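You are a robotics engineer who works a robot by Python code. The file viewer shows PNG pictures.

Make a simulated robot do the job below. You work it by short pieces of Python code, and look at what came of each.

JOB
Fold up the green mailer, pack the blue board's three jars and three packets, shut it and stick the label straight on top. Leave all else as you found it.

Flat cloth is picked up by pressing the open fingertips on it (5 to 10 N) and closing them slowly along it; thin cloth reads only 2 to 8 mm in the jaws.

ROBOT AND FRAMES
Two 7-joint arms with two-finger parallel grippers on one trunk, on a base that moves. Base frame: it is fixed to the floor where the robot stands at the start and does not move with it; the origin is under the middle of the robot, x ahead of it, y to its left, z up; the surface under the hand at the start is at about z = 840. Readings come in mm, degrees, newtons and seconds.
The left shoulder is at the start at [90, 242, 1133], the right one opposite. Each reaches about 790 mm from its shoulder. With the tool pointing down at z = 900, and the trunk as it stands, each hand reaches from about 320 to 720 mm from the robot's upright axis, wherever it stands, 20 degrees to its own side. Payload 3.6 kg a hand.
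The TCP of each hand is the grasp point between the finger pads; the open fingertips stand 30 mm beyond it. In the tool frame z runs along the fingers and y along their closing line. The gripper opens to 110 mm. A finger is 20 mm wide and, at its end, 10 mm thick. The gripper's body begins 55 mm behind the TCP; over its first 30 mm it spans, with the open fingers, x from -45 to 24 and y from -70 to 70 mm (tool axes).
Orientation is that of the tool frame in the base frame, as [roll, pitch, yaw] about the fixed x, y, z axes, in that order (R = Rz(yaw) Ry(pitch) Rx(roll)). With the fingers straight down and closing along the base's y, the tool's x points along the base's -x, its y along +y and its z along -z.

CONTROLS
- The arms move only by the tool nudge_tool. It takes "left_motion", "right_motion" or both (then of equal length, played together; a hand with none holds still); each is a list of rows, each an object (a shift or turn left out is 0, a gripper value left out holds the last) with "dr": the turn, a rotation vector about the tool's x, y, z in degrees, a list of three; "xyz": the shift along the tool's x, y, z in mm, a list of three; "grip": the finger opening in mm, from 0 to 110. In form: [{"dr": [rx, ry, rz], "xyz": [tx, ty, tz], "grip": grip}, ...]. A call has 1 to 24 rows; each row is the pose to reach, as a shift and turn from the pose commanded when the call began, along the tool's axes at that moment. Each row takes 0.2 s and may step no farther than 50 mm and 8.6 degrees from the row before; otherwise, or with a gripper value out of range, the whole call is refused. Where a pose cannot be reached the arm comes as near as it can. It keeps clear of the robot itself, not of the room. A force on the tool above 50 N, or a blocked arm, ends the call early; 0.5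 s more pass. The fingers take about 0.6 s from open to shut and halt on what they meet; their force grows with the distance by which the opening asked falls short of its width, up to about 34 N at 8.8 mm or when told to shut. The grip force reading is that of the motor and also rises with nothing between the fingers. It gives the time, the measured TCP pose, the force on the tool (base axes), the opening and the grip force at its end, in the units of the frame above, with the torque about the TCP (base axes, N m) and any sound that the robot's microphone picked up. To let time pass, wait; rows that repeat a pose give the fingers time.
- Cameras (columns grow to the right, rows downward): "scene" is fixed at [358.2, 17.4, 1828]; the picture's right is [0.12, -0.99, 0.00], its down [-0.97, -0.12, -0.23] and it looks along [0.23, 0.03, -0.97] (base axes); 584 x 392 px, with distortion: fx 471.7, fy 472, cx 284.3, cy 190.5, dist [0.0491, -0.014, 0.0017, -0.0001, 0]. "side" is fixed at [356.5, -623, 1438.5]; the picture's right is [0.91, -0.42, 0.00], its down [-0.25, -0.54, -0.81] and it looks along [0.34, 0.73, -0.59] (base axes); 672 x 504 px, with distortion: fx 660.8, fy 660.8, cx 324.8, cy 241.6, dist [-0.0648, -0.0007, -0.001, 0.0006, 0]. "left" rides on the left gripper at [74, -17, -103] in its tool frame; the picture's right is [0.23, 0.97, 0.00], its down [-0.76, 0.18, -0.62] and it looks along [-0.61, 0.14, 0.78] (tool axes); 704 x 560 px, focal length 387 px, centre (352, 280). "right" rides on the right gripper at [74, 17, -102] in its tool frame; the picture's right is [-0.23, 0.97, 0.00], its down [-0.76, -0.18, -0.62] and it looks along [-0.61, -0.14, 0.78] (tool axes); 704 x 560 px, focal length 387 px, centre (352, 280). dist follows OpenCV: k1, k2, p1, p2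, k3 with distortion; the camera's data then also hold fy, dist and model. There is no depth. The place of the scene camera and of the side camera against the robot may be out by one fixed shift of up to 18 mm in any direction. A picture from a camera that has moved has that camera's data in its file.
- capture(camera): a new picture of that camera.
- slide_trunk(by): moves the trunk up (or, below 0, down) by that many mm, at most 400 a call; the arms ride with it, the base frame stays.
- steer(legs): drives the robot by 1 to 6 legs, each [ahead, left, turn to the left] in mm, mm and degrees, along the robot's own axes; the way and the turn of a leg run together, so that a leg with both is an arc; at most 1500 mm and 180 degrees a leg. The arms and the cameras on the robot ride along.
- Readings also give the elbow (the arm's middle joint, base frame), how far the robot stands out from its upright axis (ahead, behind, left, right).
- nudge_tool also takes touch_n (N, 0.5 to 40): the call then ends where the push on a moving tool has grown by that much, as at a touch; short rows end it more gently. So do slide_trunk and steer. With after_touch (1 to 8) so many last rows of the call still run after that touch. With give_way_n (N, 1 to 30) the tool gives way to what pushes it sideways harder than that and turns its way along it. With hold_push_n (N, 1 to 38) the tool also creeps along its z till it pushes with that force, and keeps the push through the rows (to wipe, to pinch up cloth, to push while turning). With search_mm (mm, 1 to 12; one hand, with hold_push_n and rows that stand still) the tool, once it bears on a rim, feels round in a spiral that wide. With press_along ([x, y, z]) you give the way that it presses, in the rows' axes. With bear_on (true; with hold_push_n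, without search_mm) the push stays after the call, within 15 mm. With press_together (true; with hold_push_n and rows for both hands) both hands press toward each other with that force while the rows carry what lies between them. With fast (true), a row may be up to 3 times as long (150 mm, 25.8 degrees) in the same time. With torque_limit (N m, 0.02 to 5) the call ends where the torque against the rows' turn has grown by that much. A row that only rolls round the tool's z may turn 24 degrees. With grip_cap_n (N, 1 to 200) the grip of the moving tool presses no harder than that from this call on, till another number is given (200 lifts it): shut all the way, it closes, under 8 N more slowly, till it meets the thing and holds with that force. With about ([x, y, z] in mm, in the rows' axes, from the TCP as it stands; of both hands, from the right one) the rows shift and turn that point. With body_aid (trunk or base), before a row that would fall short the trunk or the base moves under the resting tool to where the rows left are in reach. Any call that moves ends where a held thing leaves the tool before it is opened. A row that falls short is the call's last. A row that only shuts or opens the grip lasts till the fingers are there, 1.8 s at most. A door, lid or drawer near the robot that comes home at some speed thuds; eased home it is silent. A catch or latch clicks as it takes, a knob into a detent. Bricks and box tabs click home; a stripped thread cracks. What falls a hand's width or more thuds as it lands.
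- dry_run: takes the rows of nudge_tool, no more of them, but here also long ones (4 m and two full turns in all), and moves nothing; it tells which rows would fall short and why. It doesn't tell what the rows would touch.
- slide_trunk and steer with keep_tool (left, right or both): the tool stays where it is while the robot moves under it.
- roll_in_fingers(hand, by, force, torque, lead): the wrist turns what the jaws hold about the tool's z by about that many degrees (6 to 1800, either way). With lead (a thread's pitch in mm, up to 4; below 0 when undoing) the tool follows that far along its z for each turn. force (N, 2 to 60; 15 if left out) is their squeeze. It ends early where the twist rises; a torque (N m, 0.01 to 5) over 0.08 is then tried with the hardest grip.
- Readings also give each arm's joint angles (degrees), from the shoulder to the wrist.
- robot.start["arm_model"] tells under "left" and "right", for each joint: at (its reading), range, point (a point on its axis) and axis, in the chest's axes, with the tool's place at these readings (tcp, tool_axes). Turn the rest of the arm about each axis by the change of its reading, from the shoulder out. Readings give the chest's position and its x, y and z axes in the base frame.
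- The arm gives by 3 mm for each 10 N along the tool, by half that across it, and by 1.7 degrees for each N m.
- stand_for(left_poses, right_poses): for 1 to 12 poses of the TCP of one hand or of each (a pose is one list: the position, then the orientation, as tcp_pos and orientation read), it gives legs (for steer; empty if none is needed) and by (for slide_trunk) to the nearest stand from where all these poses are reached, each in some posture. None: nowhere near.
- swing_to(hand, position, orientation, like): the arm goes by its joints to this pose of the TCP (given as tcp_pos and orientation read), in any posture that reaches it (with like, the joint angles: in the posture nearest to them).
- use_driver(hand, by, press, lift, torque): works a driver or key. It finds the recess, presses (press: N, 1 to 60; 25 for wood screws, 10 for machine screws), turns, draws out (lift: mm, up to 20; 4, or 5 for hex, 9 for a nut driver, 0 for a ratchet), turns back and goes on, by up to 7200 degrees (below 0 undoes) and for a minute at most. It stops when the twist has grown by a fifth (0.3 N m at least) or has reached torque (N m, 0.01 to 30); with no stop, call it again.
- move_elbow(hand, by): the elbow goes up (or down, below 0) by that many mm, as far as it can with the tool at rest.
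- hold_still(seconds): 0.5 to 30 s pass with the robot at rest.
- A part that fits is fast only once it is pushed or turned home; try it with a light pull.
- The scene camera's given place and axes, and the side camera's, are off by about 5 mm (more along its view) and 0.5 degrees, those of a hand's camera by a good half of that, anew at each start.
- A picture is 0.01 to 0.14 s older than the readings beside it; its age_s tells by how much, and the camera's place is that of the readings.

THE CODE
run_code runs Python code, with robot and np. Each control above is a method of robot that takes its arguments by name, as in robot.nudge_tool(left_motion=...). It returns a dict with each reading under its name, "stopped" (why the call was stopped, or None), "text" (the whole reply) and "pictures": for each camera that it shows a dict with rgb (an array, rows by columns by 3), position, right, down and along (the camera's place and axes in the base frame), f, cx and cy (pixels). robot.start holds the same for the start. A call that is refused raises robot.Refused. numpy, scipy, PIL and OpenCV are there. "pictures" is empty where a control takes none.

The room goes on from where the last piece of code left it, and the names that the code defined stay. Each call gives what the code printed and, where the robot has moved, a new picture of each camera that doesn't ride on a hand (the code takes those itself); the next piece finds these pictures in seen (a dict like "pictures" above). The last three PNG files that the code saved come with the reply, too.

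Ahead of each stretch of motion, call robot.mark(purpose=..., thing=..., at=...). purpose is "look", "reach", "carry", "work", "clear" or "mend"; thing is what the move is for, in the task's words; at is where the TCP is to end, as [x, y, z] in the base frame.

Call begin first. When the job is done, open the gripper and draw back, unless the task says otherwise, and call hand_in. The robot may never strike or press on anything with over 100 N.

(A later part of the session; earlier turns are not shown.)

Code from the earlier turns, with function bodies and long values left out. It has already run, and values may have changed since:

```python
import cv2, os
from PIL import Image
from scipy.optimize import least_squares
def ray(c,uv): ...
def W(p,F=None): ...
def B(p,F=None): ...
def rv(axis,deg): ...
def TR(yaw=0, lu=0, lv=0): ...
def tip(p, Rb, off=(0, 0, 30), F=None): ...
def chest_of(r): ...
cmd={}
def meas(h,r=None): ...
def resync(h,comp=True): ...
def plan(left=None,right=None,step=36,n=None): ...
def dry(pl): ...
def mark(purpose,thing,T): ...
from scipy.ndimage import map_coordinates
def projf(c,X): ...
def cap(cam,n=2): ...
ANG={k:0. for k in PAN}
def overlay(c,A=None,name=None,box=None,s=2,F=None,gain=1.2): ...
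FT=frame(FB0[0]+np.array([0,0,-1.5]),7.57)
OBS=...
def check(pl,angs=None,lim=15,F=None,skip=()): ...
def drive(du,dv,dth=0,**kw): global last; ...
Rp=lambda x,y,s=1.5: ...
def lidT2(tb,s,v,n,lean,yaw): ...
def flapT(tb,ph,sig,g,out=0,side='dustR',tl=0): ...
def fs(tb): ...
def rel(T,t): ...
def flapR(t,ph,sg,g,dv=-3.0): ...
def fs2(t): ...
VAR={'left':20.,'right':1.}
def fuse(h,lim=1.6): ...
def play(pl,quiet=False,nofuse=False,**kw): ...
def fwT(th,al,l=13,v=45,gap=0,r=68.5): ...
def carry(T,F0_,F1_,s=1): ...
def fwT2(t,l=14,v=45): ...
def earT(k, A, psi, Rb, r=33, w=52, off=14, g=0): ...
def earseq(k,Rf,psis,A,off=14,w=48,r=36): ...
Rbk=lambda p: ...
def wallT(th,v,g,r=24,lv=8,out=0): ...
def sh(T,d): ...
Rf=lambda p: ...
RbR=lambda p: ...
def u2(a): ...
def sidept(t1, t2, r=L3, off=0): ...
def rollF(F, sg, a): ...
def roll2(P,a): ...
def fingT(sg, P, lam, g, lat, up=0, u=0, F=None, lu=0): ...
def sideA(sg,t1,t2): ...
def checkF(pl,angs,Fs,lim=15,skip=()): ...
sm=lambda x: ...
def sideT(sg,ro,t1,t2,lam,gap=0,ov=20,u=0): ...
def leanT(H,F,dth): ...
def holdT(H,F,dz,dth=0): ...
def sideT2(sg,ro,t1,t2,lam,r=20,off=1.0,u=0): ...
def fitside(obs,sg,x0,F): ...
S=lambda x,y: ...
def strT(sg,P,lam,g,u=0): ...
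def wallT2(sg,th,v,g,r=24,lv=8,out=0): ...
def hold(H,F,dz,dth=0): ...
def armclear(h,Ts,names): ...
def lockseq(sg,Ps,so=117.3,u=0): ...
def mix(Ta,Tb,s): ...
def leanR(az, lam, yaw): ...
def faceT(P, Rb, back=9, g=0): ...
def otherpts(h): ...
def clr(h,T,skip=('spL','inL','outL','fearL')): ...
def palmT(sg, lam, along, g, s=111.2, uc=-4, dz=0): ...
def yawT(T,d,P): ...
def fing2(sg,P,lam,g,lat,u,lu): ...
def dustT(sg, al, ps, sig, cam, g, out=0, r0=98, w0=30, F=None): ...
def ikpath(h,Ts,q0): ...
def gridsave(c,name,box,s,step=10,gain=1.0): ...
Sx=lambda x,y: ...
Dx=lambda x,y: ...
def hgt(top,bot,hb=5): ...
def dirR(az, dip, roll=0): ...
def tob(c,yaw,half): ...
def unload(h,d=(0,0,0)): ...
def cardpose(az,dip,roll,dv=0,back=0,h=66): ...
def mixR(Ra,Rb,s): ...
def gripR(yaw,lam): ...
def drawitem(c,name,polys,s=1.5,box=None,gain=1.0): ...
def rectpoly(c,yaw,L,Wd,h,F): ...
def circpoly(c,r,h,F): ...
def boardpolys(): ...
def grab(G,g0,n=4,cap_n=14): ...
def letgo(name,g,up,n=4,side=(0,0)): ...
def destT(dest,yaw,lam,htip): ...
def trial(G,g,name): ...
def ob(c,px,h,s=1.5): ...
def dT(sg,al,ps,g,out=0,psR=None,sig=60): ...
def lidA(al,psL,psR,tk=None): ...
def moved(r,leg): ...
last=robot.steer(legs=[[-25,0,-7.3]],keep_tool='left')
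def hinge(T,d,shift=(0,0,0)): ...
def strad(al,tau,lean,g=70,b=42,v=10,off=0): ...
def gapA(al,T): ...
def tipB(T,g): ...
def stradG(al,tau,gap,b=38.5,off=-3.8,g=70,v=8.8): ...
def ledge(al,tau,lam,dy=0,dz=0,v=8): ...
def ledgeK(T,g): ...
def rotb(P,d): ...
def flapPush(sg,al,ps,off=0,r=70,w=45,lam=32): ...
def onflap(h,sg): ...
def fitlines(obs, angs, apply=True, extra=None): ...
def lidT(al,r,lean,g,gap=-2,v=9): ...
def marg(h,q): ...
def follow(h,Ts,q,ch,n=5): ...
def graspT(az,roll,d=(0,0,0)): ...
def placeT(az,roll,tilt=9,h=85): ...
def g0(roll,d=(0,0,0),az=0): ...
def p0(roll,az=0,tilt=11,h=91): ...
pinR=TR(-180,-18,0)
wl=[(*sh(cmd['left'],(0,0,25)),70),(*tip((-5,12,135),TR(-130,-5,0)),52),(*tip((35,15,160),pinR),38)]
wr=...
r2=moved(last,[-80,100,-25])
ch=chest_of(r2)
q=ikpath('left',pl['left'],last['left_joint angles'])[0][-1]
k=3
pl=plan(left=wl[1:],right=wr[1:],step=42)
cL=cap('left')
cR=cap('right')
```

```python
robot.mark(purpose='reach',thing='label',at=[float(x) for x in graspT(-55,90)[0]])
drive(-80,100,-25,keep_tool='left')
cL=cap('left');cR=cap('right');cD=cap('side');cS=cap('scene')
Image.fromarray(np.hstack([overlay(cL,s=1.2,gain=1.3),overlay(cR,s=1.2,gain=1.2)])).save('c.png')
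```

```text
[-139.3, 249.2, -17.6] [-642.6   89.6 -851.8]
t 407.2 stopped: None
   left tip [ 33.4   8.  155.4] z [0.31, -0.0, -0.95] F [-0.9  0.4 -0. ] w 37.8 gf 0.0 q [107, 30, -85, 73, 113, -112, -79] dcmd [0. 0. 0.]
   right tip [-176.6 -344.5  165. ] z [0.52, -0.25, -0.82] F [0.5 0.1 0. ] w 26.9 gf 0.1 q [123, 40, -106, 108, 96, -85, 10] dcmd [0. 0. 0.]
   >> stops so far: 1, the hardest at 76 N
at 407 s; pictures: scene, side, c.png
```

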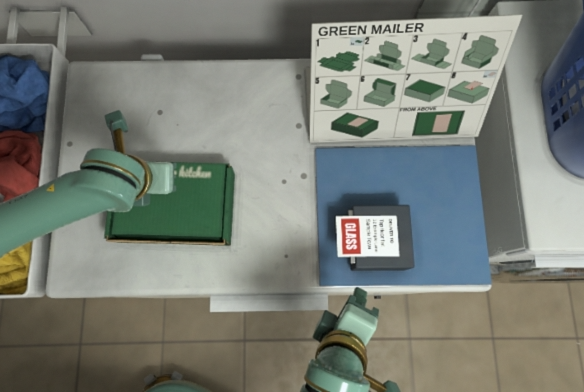

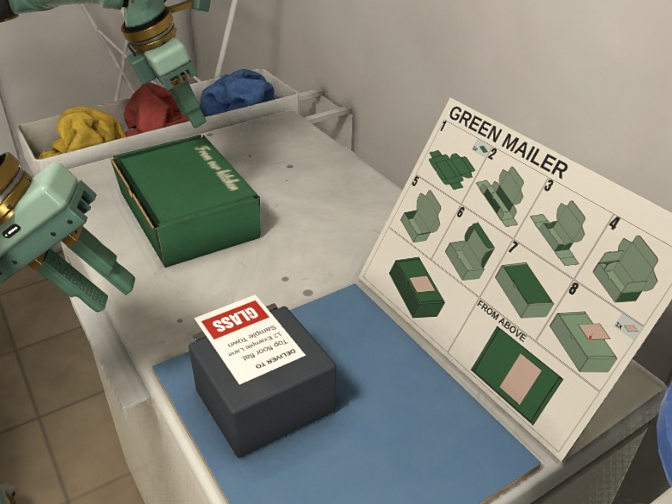

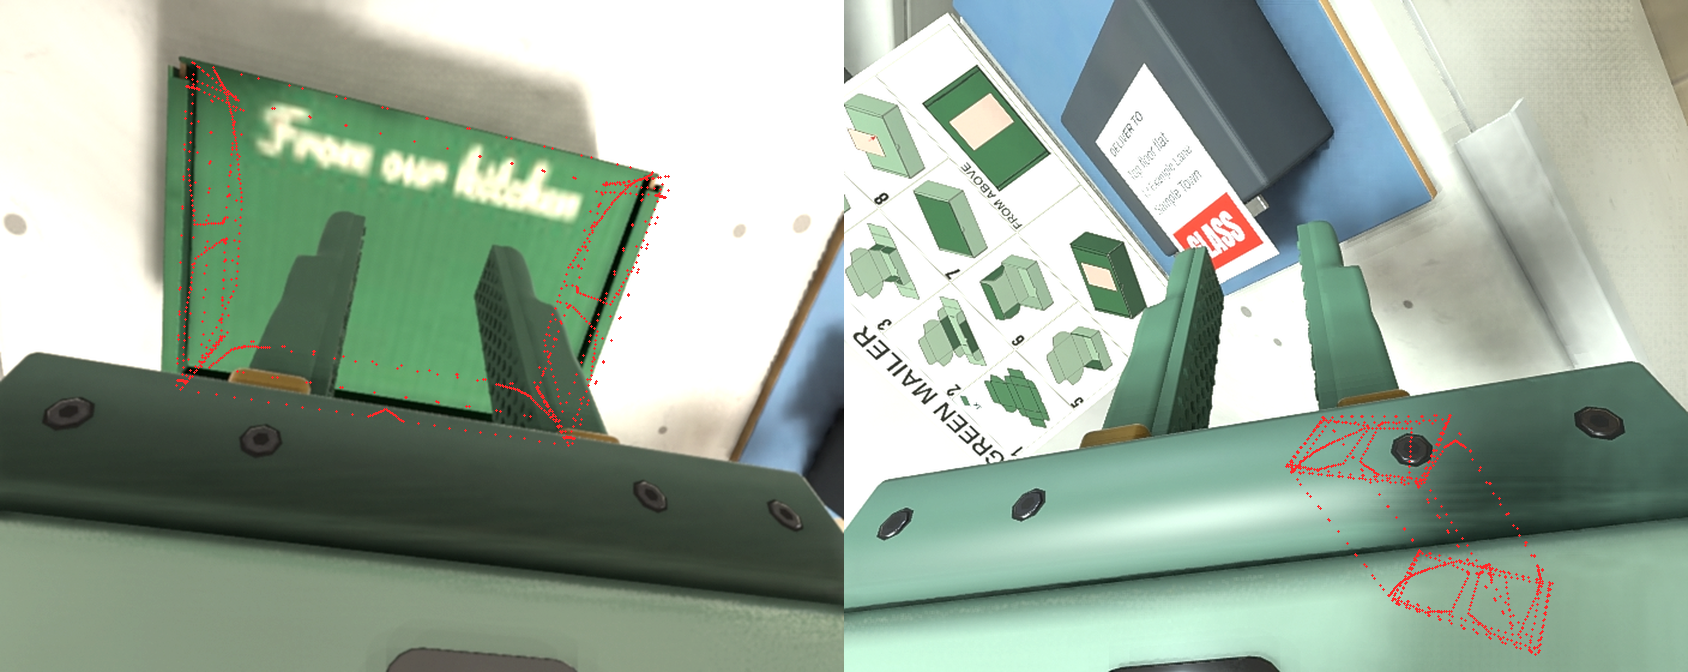

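```python
def edgepts(c,pa,pb,rng=4,ch=None,sign=1,ts=np.linspace(.08,.92,22),thr=12):
    # strongest fall of brightness going along the normal (to the right of a->b, times sign)
    im=c['rgb'].astype(float);im=im.min(2) if ch is None else im[...,ch];pa=np.array(pa,float);pb=np.array(pb,float);t=(pb-pa)/np.linalg.norm(pb-pa);n=sign*np.array([-t[1],t[0]]);out=[]
    for s in ts:
        p=pa+s*(pb-pa);d=np.arange(-rng,rng+.01,.25);q=p+d[:,None]*n
        if q.min()<1 or q[:,0].max()>im.shape[1]-1 or q[:,1].max()>im.shape[0]-1: continue
        v=map_coordinates(im,[q[:,1]-.5,q[:,0]-.5],order=1);g=-np.gradient(v);m=g.argmax()
        if g[m]*4<thr or m<2 or m>len(d)-3: continue
        w=np.clip(g[max(m-4,0):m+5],0,None)**2;out.append(p+n*(w@d[max(m-4,0):m+5]/w.sum()))
    return np.array(out)
LL,LW=114.3,75.5
def labelcorners(x,F):
    # x: centre u,v,h, yaw of the text's up direction, pitch (far end down), roll
    R=rv([0,0,1],x[3])@rv([0,1,0],x[4])@rv([1,0,0],x[5]);return np.array([W(x[:3]+R@np.array([a*LL/2,b*LW/2,0]),F) for a,b in((1,1),(1,-1),(-1,-1),(-1,1))])
def fitlabel(cs,x0,F,sig=(20,20,20,20,20,20),rngs=(6,3,2),draw=True,edges=None):
    x0=np.array(x0,float);x=x0.copy()
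    for rng in rngs:
        X=labelcorners(x,F);obs=[]
        for ic,c in enumerate(cs):
            P=projf(c,X);z=np.linalg.norm(X.mean(0)-c['position'])
            for i in range(4):
                if edges and i not in edges[ic]: continue
                a,b=P[i],P[(i+1)%4];t=b-a;sg=np.sign(np.array([-t[1],t[0]])@((a+b)/2-P.mean(0)))
                E=edgepts(c,a,b,rng*c['f']/z+1.5,sign=sg)
                if len(E): obs.append((c,i,np.array([ray(c,e) for e in E]),z,E))
        def f(x):
            X=labelcorners(x,F);r=[(x-x0)/np.array(sig)]
            for c,i,Rr,z,E in obs:
                n=np.cross(X[i]-c['position'],X[(i+1)%4]-c['position']);e=Rr@n/np.linalg.norm(n)*z/np.hypot(.8,.4*z/c['f']);r.append(.5*np.sign(e)*np.sqrt(np.log1p(e*e)))
            return np.concatenate(r)
        x=least_squares(f,x).x
    print('label',x.round(1),'n',[len(o[2]) for o in obs],'rms %.2f'%(2*np.sqrt(np.mean(f(x)[6:]**2))))
    if draw:
        ims=[]
        for c in cs:
            P=projf(c,labelcorners(x,F));m=P.mean(0);r=np.abs(P-m).max()*1.35;box=tuple(int(v) for v in(m[0]-r,m[1]-r,m[0]+r,m[1]+r));s=480/(box[2]-box[0])
            im=np.array(Image.fromarray(c['rgb']).crop(box).resize((480,480),Image.BICUBIC));cv2.polylines(im,[np.int32((P-box[:2])*[s,480/(box[3]-box[1])]*8)],True,(255,0,255),1,cv2.LINE_AA,3);ims.append(im)
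        Image.fromarray(np.hstack(ims)).save('lab.png')
    return x
x0=[-56.5,-370,88,-90,0,0]
xs=fitlabel([cS,cD],x0,FT,sig=(20,20,20,20,3,3));xr=fitlabel([cR],xs,FT,sig=(20,20,20,20,3,3));xa=fitlabel([cS,cD,cR],xs,FT,sig=(20,20,20,20,3,3))
gridsave(cL,'a.png',(120,30,580,380),3,20,1.3)
gridsave(cD,'b.png',(100,120,280,280),6,10,1.3)
```

```text
label [ -56.2 -369.    86.9  -90.3   -0.6    1. ] n [22, 22, 22, 22, 22, 22, 22, 22] rms 0.33
label [ -56.8 -370.3   86.   -90.    -0.2    1. ] n [22, 22, 20, 18] rms 0.15
label [ -56.3 -369.3   86.5  -90.3   -0.9    1.6] n [22, 22, 22, 22, 22, 22, 22, 22, 22, 22, 21, 18] rms 0.57
at 407 s; pictures: lab.png, a.png, b.png
```

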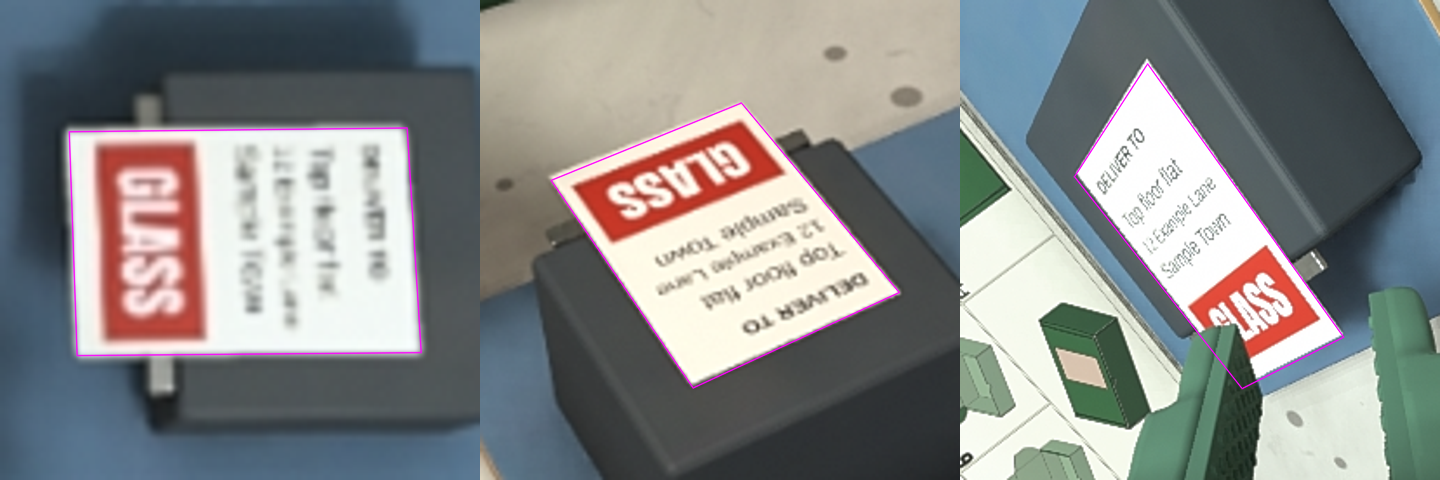

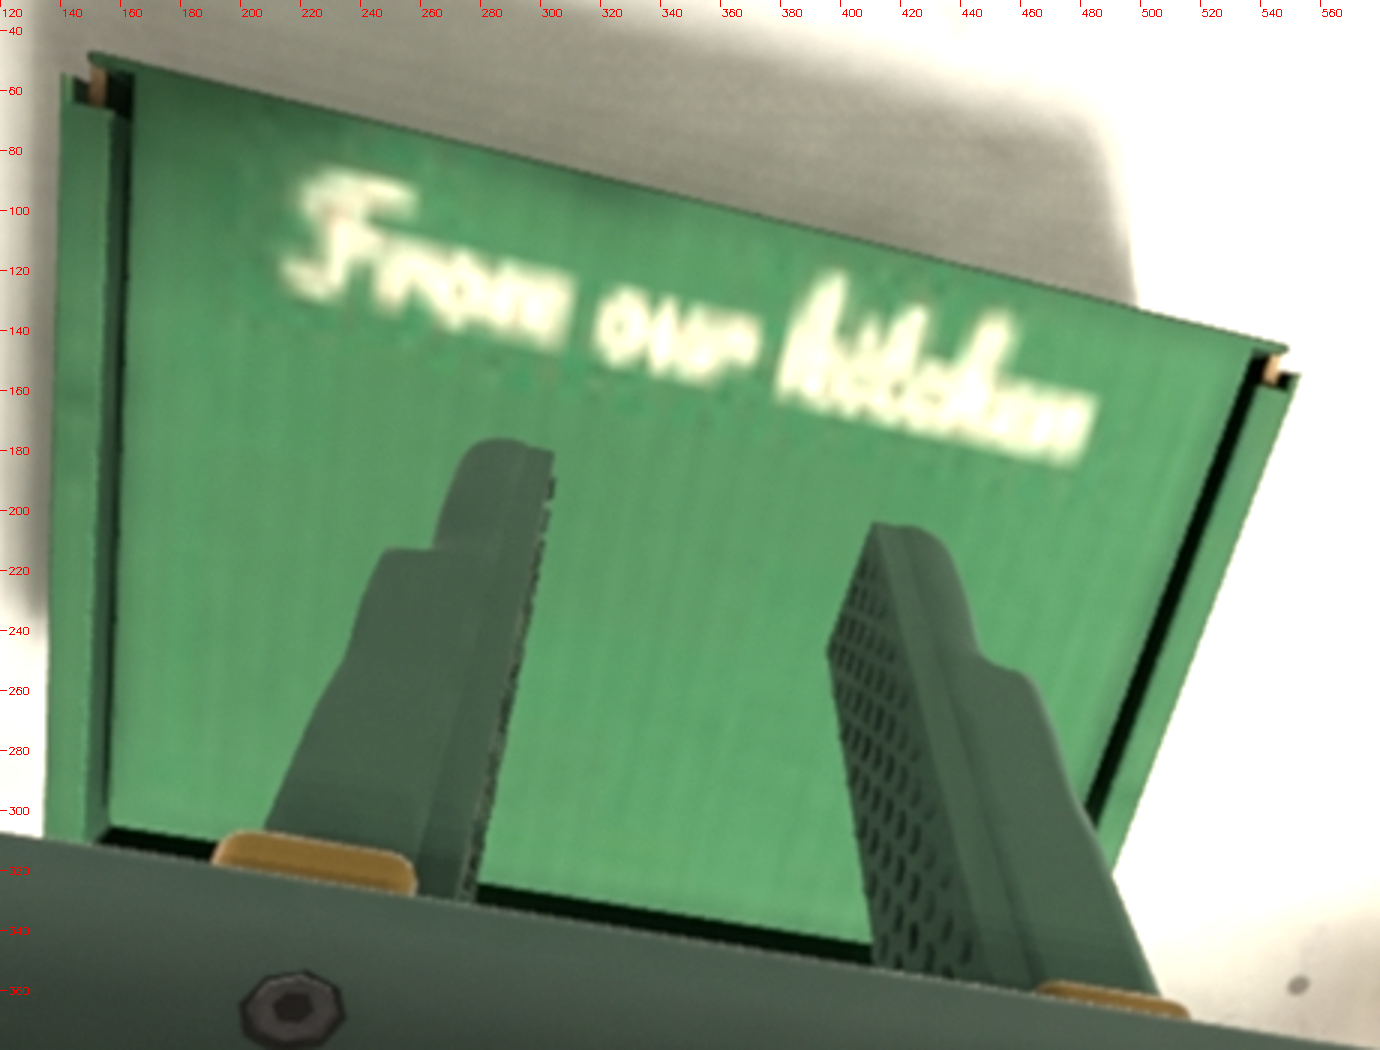

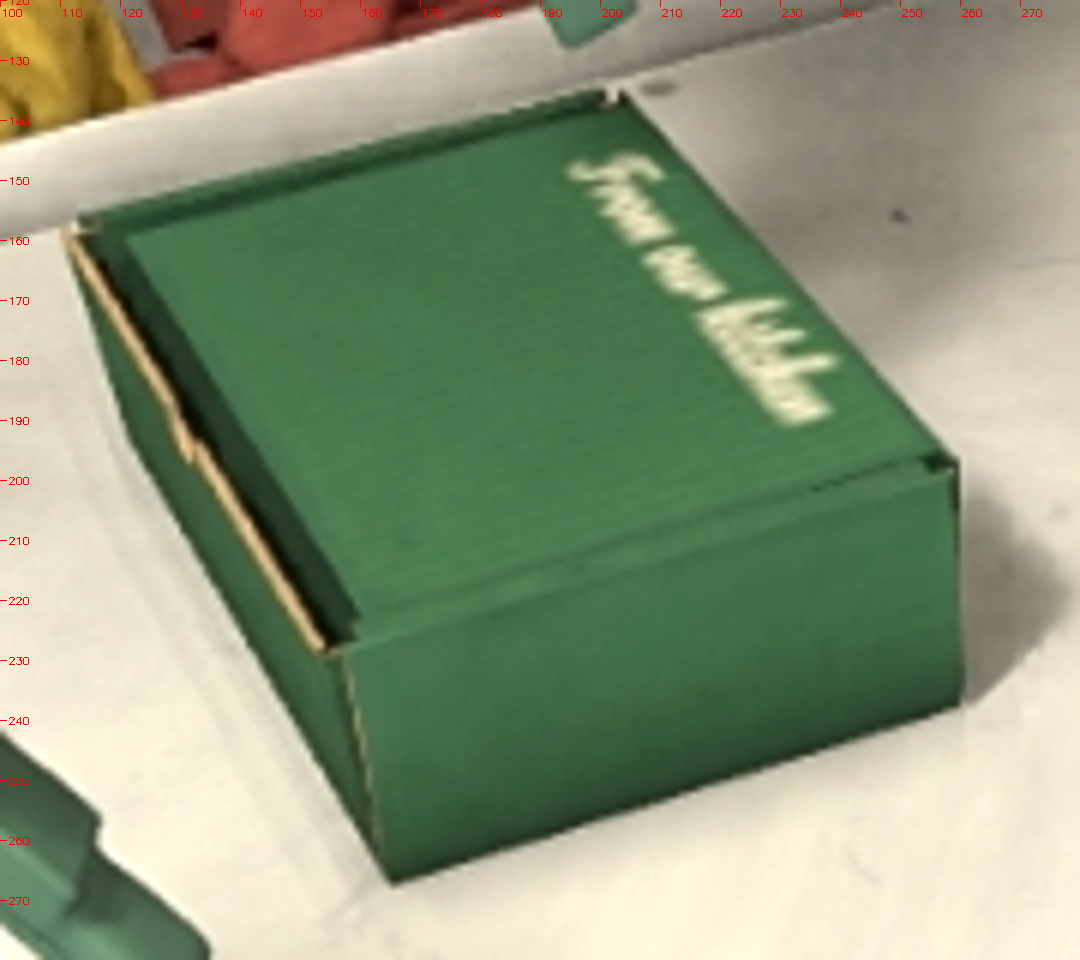

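```python
OBS['label']=(W((-56.5,-369.7,86.3),FT),FT[1],np.array([38,57.2,.5]));OBS['bar']=(W((-56.5,-340.5,84),FT),FT[1],np.array([50,5.,2]));OBS['stand']=(W((-57,-400.5,44),FT),FT[1],np.array([59.5,54.5,42.]))
AZ=-55;RG=dirR(AZ,0,90);PG=np.array([-56,-325.5,86.3]);zg=RG[:,2]
def gT(back,up=0): return tip(PG-zg*back+[0,0,up],RG,F=FT)
wr=[(*tip((-128,-292,118),dirR(-45,22,90),F=FT),26),(*gT(52,3),26),(*gT(34),26)]
pl=plan(right=wr,step=40)
full={'right':pl['right']+[(*gT(15),26),(*gT(0),26),(*gT(0),0)]}
check(full);dry(full)
```

```text
CHECK n=14: right/f+/label 1@13; right/f-/label 1@13; right/f+/stand 15@12; right/f+/bar 4@13; right/f-/stand 15@13; right/f-/bar 5@13 {'right': [100, 0, -129, 72, 57, -118, 77]}
DRY: every row is in reach
at 407 s; pictures: scene, side
```

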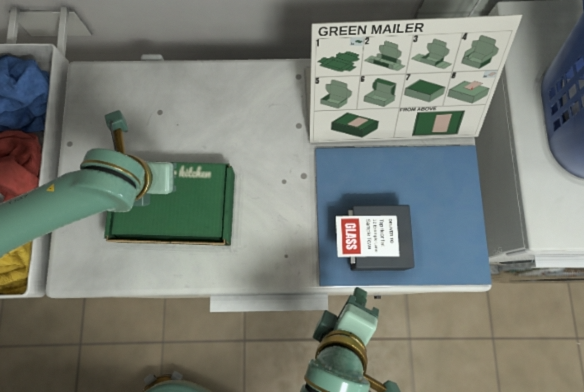

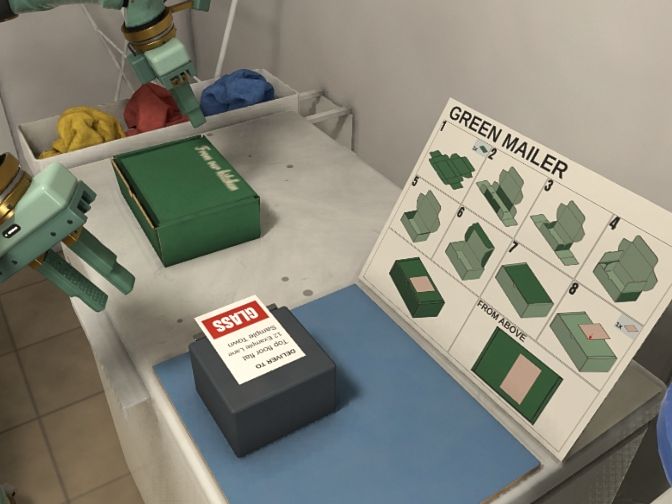

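```python
mark('reach','label',gT(0))
play(pl)
cR=cap('right');cD=cap('side');cS=cap('scene')
im=np.array(Image.fromarray(cR['rgb']).resize((1408,1120),Image.LANCZOS));cv2.polylines(im,[np.int32(projf(cR,labelcorners(np.array([-56.5,-369.7,86.3,-90,0,0]),FT))*2)],True,(255,0,255),1)
Image.fromarray(im).save('a.png');gridsave(cD,'b.png',(100,230,340,420),5,10,1.1)
print(B(meas('right')[0]+meas('right')[1][:,2]*30,FT),FT[1].T@meas('right')[1])
```

```text
t 409.8 stopped: None
   left tip [ 32.3   7.  158.8] z [0.31, -0.0, -0.95] F [-0.2  0.4 -0.6] w 37.8 gf 0.0 q [107, 30, -85, 73, 113, -112, -79] dcmd [-1.1 -1.   3.4]
   right tip [ -81.4 -303.9   87.1] z [0.61, -0.79, 0.0] F [ 0.3 -0.3  0. ] w 26.9 gf 0.1 q [100, 0, -128, 78, 63, -128, 84] dcmd [0.5 2.4 0.7]
   >> right joints allow a turn about the tool's z of: [170.0, -260.0] | stops so far: 1, the hardest at 76 N
[ -74.9 -295.2   87.1] [[-0.8 -0.   0.6]
 [-0.6 -0.  -0.8]
 [ 0.  -1.   0. ]]
at 410 s; pictures: scene, side, a.png, b.png
```

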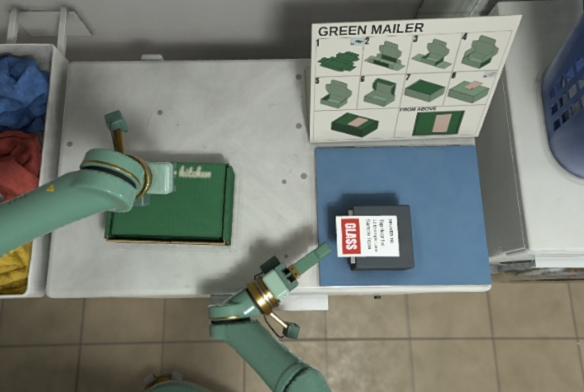

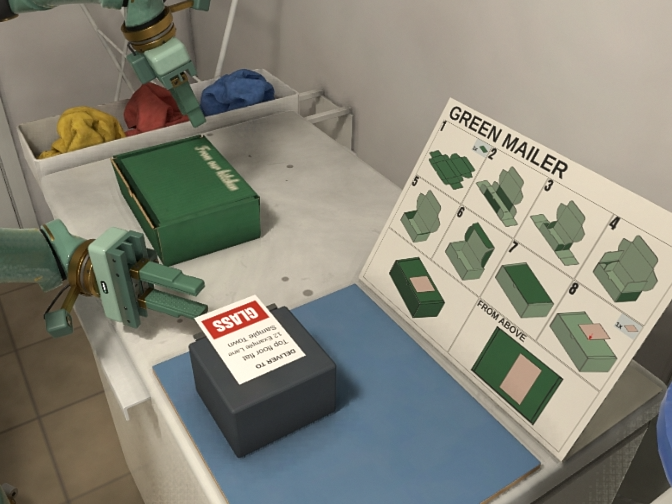

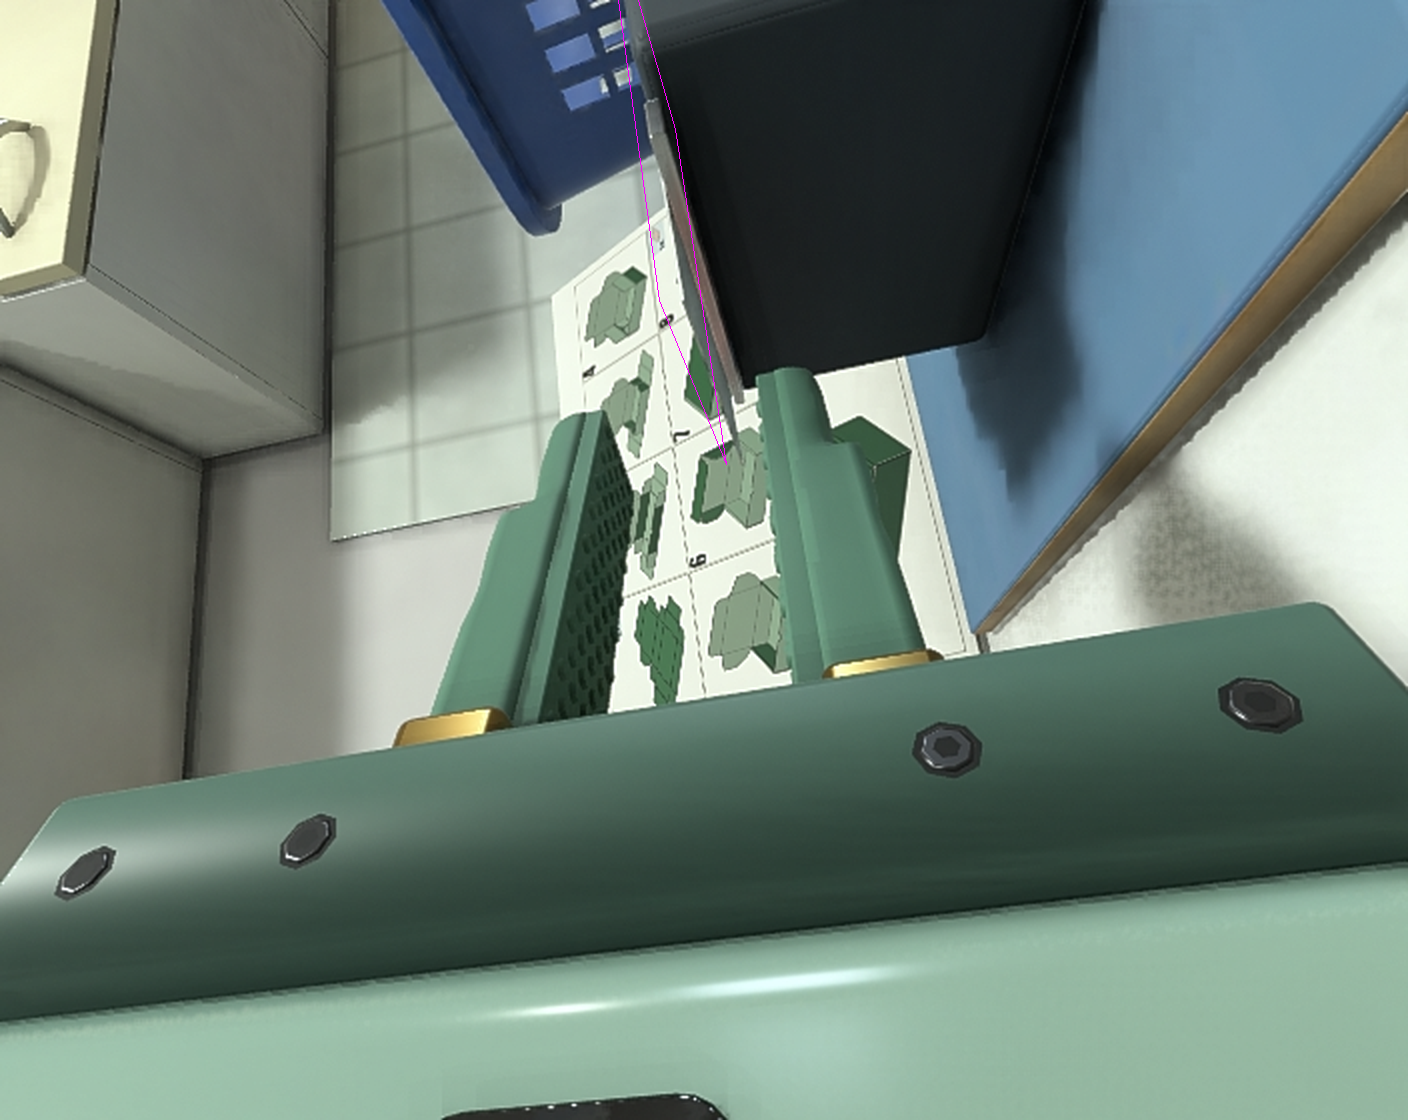

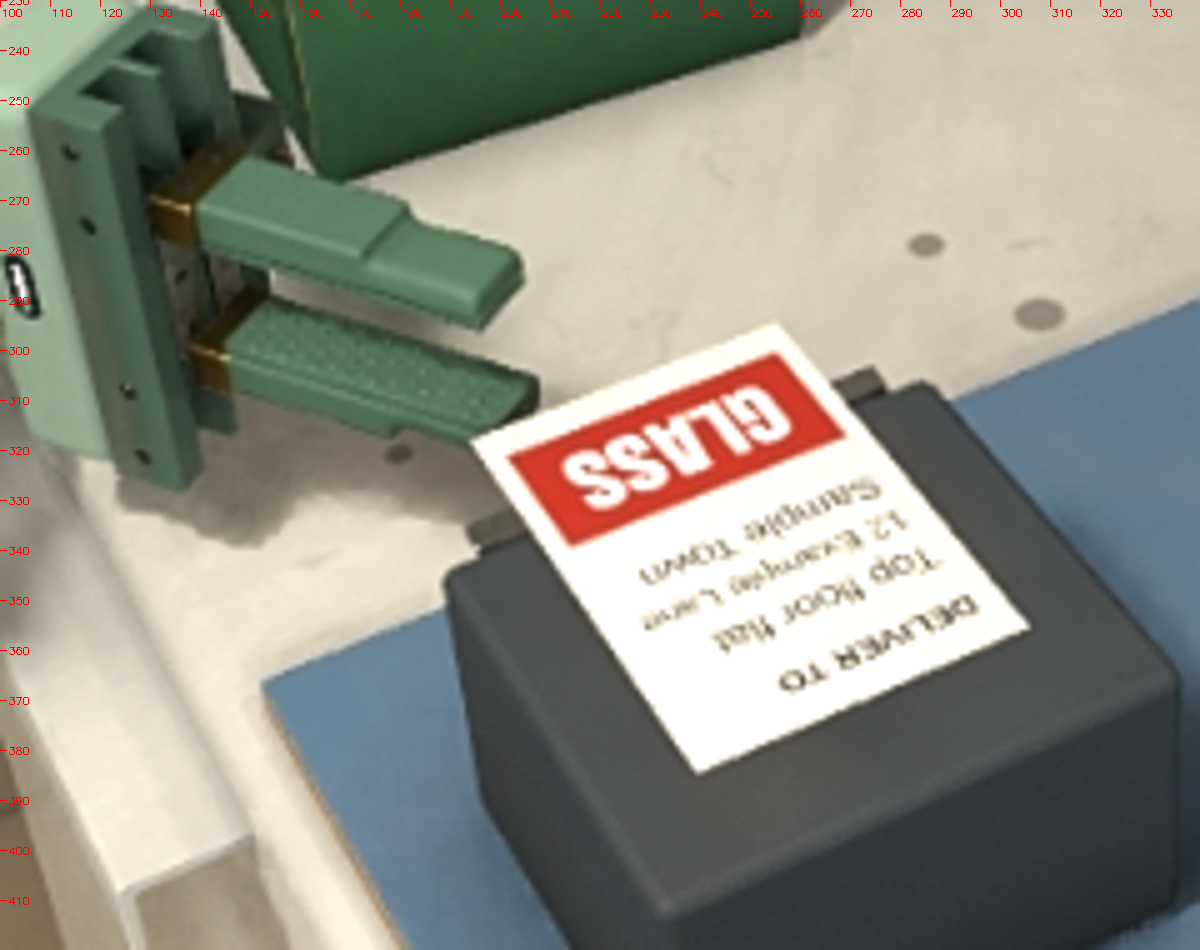

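```python
cR=cap('right',4)
box=(290,20,420,280)
gridsave(cR,'a.png',box,5,10,1.6)
Tm=meas('right')
for nm,p in[('upper tip near',(10,-13.45,30)),('upper tip far',(-10,-13.45,30)),('lower tip near',(10,13.45,30)),('lower tip far',(-10,13.45,30))]: print(nm,projf(cR,Tm[0]+Tm[1]@np.array(p)))
for h in(86.3,84,82,80): print(h,projf(cR,labelcorners(np.array([-56.5,-369.7,h,-90,0,0]),FT)).round(1).tolist())
for h in(86,84,82,80): print('bar',h,projf(cR,np.array([W((u,-336,h),FT) for u in(-106,-6.5)])).round(1).tolist())
```

```text
upper tip near [[303.6 202.1]]
upper tip far [[318.5 245.5]]
lower tip near [[373.9 186.9]]
lower tip far [[383.6 232.5]]
86.3 [[337.5, 64.8], [299.8, -71.7], [329.6, 150.1], [363.1, 232.0]]
84 [[341.1, 63.8], [304.8, -73.3], [335.9, 148.6], [367.3, 231.2]]
82 [[344.2, 63.0], [309.2, -74.7], [341.5, 147.3], [371.0, 230.5]]
80 [[347.3, 62.2], [313.6, -76.1], [347.0, 146.1], [374.6, 229.8]]
bar 86 [[314.4, 71.4], [361.3, 203.4]]
bar 84 [[320.0, 69.9], [364.6, 202.7]]
bar 82 [[325.7, 68.4], [368.0, 202.0]]
bar 80 [[331.4, 66.9], [371.4, 201.3]]
at 410 s; pictures: a.png
```

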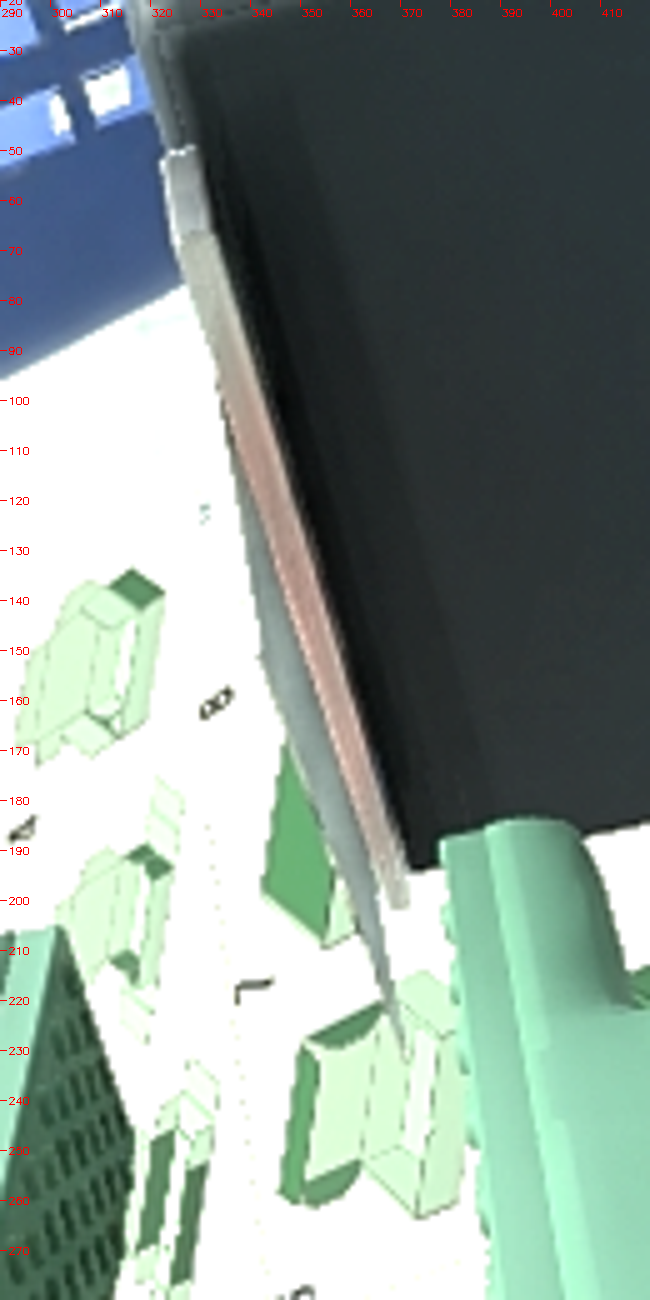

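```python
resync('right',False);PG=np.array([-56,-325.5,82.1])
pl={'right':[(*gT(26,2),24),(*gT(13,0.3),20),(*gT(3),16),(*gT(0),14),(*gT(0),0)]}
play(pl,nofuse=True)
cR=cap('right');cD=cap('side');cS=cap('scene')
gridsave(cR,'a.png',(260,20,440,300),4,10,1.5);gridsave(cD,'b.png',(140,250,340,420),5,10,1.1)
print(B(meas('right')[0]+meas('right')[1][:,2]*30,FT))
```

```text
t 411.6 stopped: None
   left tip [ 32.3   7.4 158.7] z [0.31, -0.0, -0.95] F [-0.1 -0.2 -1.1] w 37.8 gf 0.1 q [108, 30, -85, 74, 113, -112, -79] dcmd [-1.2 -0.6  3.3]
   right tip [ -59.9 -334.9   83.8] z [0.61, -0.79, 0.01] F [0.9 0.1 2.7] w 0.0 gf 34.3 q [97, 2, -125, 71, 53, -119, 75] dcmd [ 1.3 -1.5  1.5]
   >> right joints allow a turn about the tool's z of: [170.0, -250.0] | stops so far: 1, the hardest at 76 N
[ -54.7 -327.1   83.8]
at 412 s; pictures: scene, side, a.png, b.png
```

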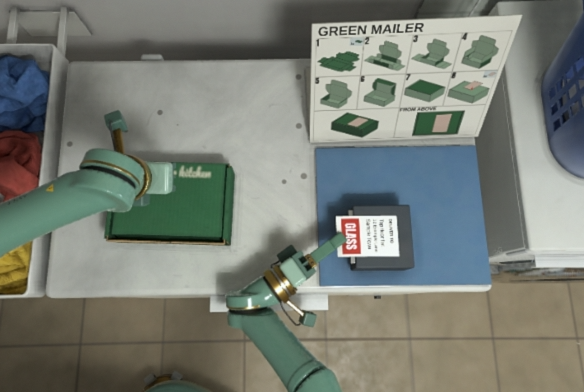

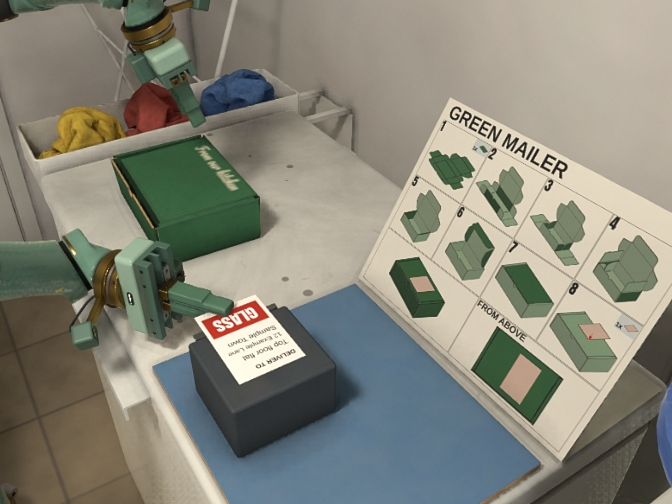

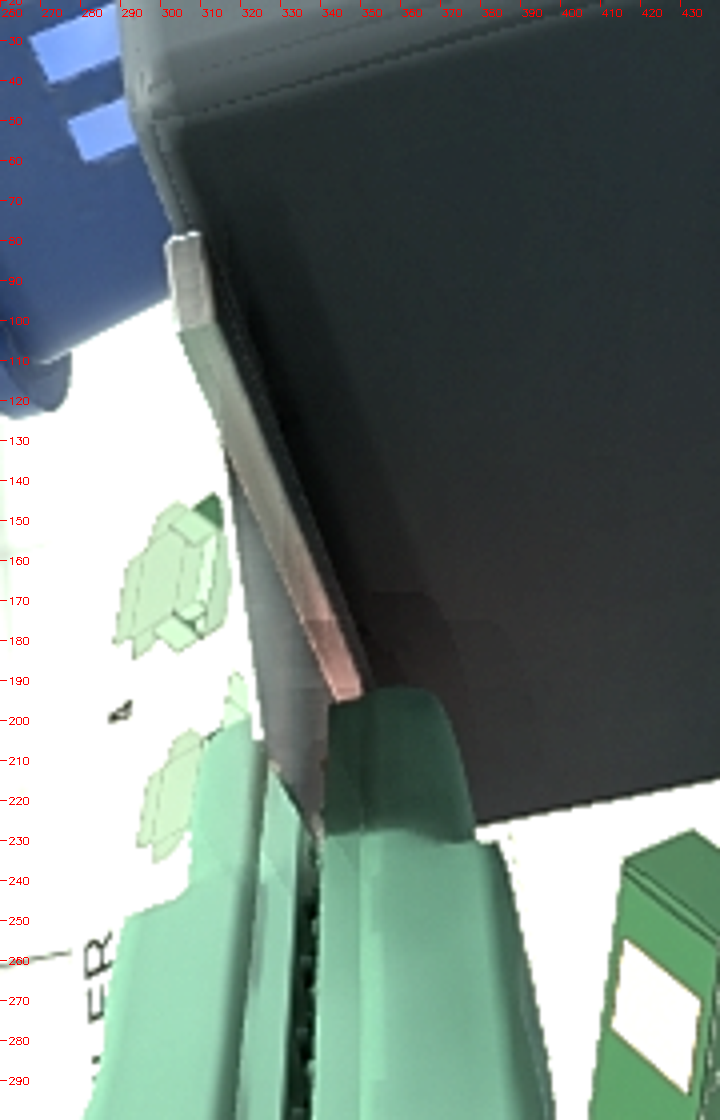

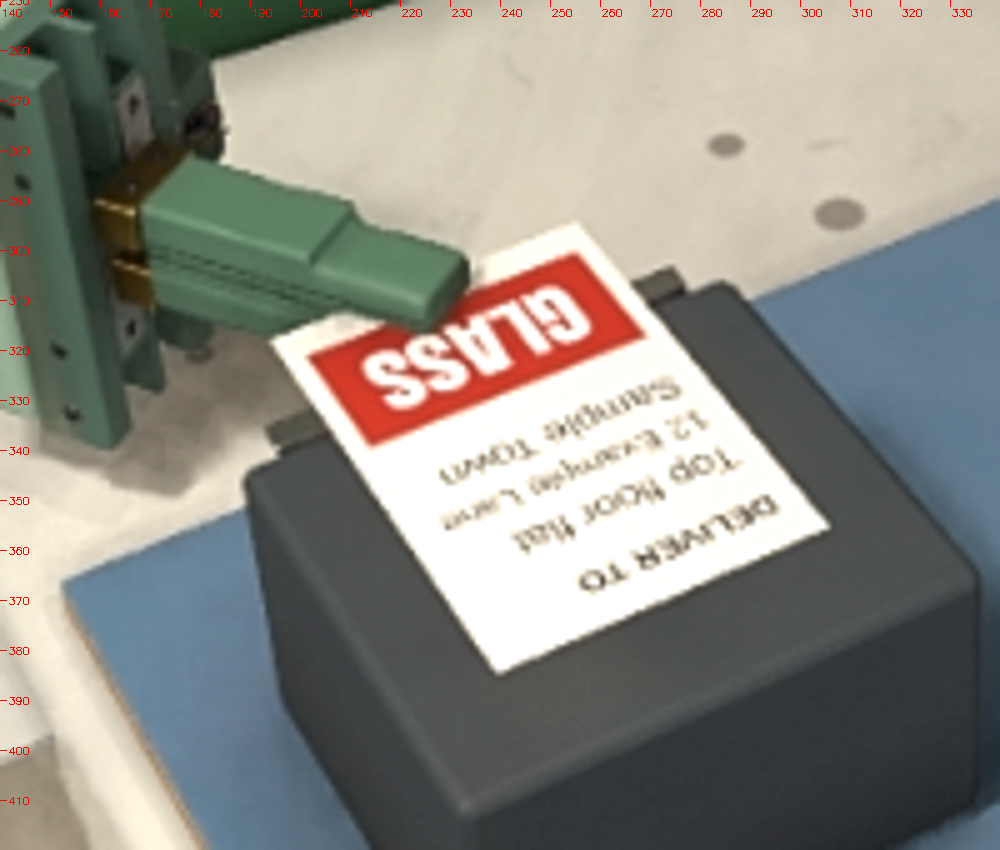

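```python
T0=cmd['right'];shT=lambda T,d:(T[0]+FT[1]@np.array(d,float),T[1],0)
pl={'right':[shT(T0,d) for d in[(0,2,2.5),(0,5,5.5),(0,8,9),(0,11,13),(0,14,17)]]}
mark('work','draw the label off its dispenser',pl['right'][-1])
play(pl,nofuse=True,touch_n=14)
cR=cap('right');cD=cap('side');cS=cap('scene')
gridsave(cR,'a.png',(230,0,440,300),4,10,1.5);gridsave(cD,'b.png',(140,230,340,420),5,10,1.1)
print(B(meas('right')[0]+meas('right')[1][:,2]*30,FT),last['right_torque'])
```

```text
t 413.0 stopped: None
   left tip [ 32.5   7.2 158.7] z [0.31, -0.0, -0.95] F [-0.2 -0.5 -1.1] w 37.8 gf 0.0 q [108, 30, -85, 74, 113, -112, -79] dcmd [-1.  -0.8  3.3]
   right tip [ -63.9 -321.5   98.4] z [0.61, -0.8, -0.0] F [-0.5  0.5 -0.3] w 0.0 gf 33.9 q [98, 2, -123, 74, 55, -122, 75] dcmd [-2.  -2.1 -0.7]
   >> right joints allow a turn about the tool's z of: [170.0, -250.0] | stops so far: 1, the hardest at 76 N
[ -58.1 -313.6   98.4] [0.01, -0.02, 0.0]
at 413 s; pictures: scene, side, a.png, b.png
```

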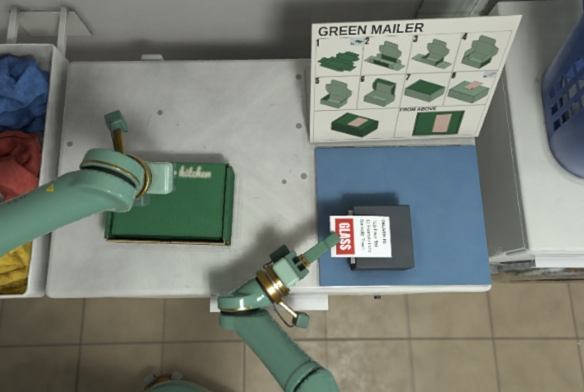

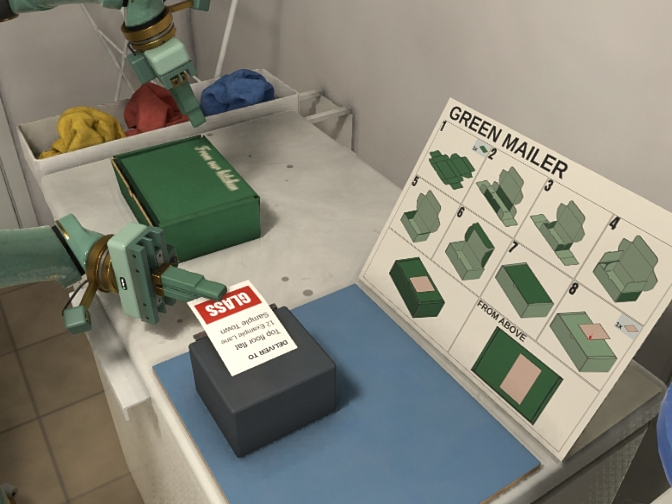

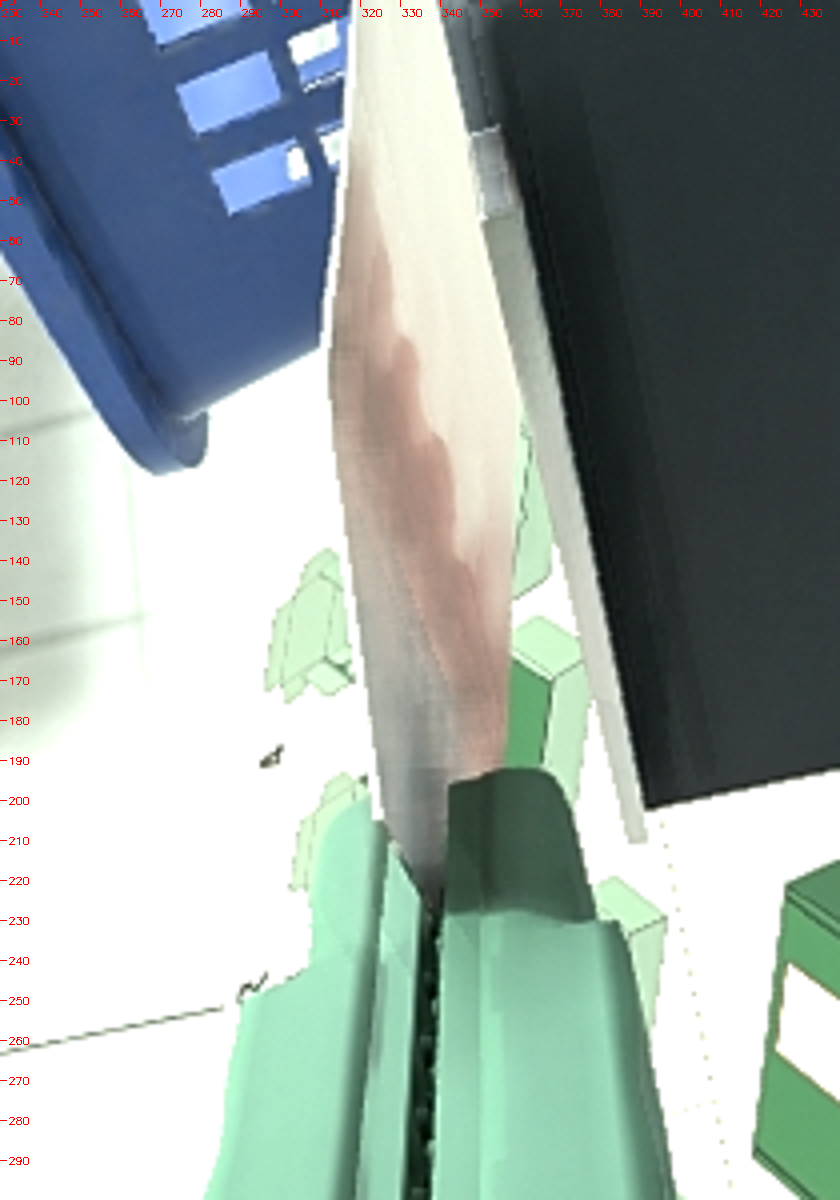

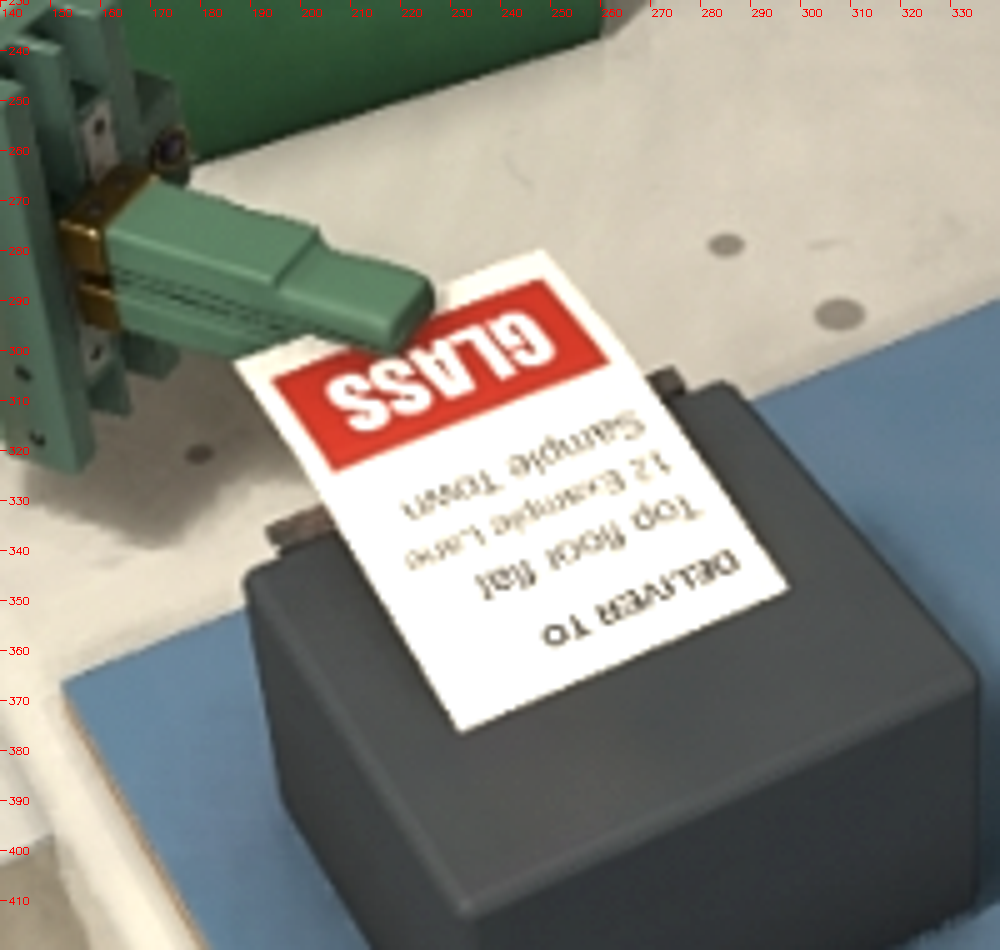

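```python
cL=cap('left',3)
gridsave(cL,'a.png',(120,30,580,380),3,20,1.3);gridsave(cS,'b.png',(90,140,260,260),7,10,1.3)
xl=fitlabel([cS,cD],[-57,-357,95,-90,6,0],FT)
```

```text
label [ -57.  -355.3   93.5  -90.6    6.4    1.5] n [22, 22, 16, 22, 22, 22, 14, 22] rms 0.49
at 413 s; pictures: a.png, b.png, lab.png
```

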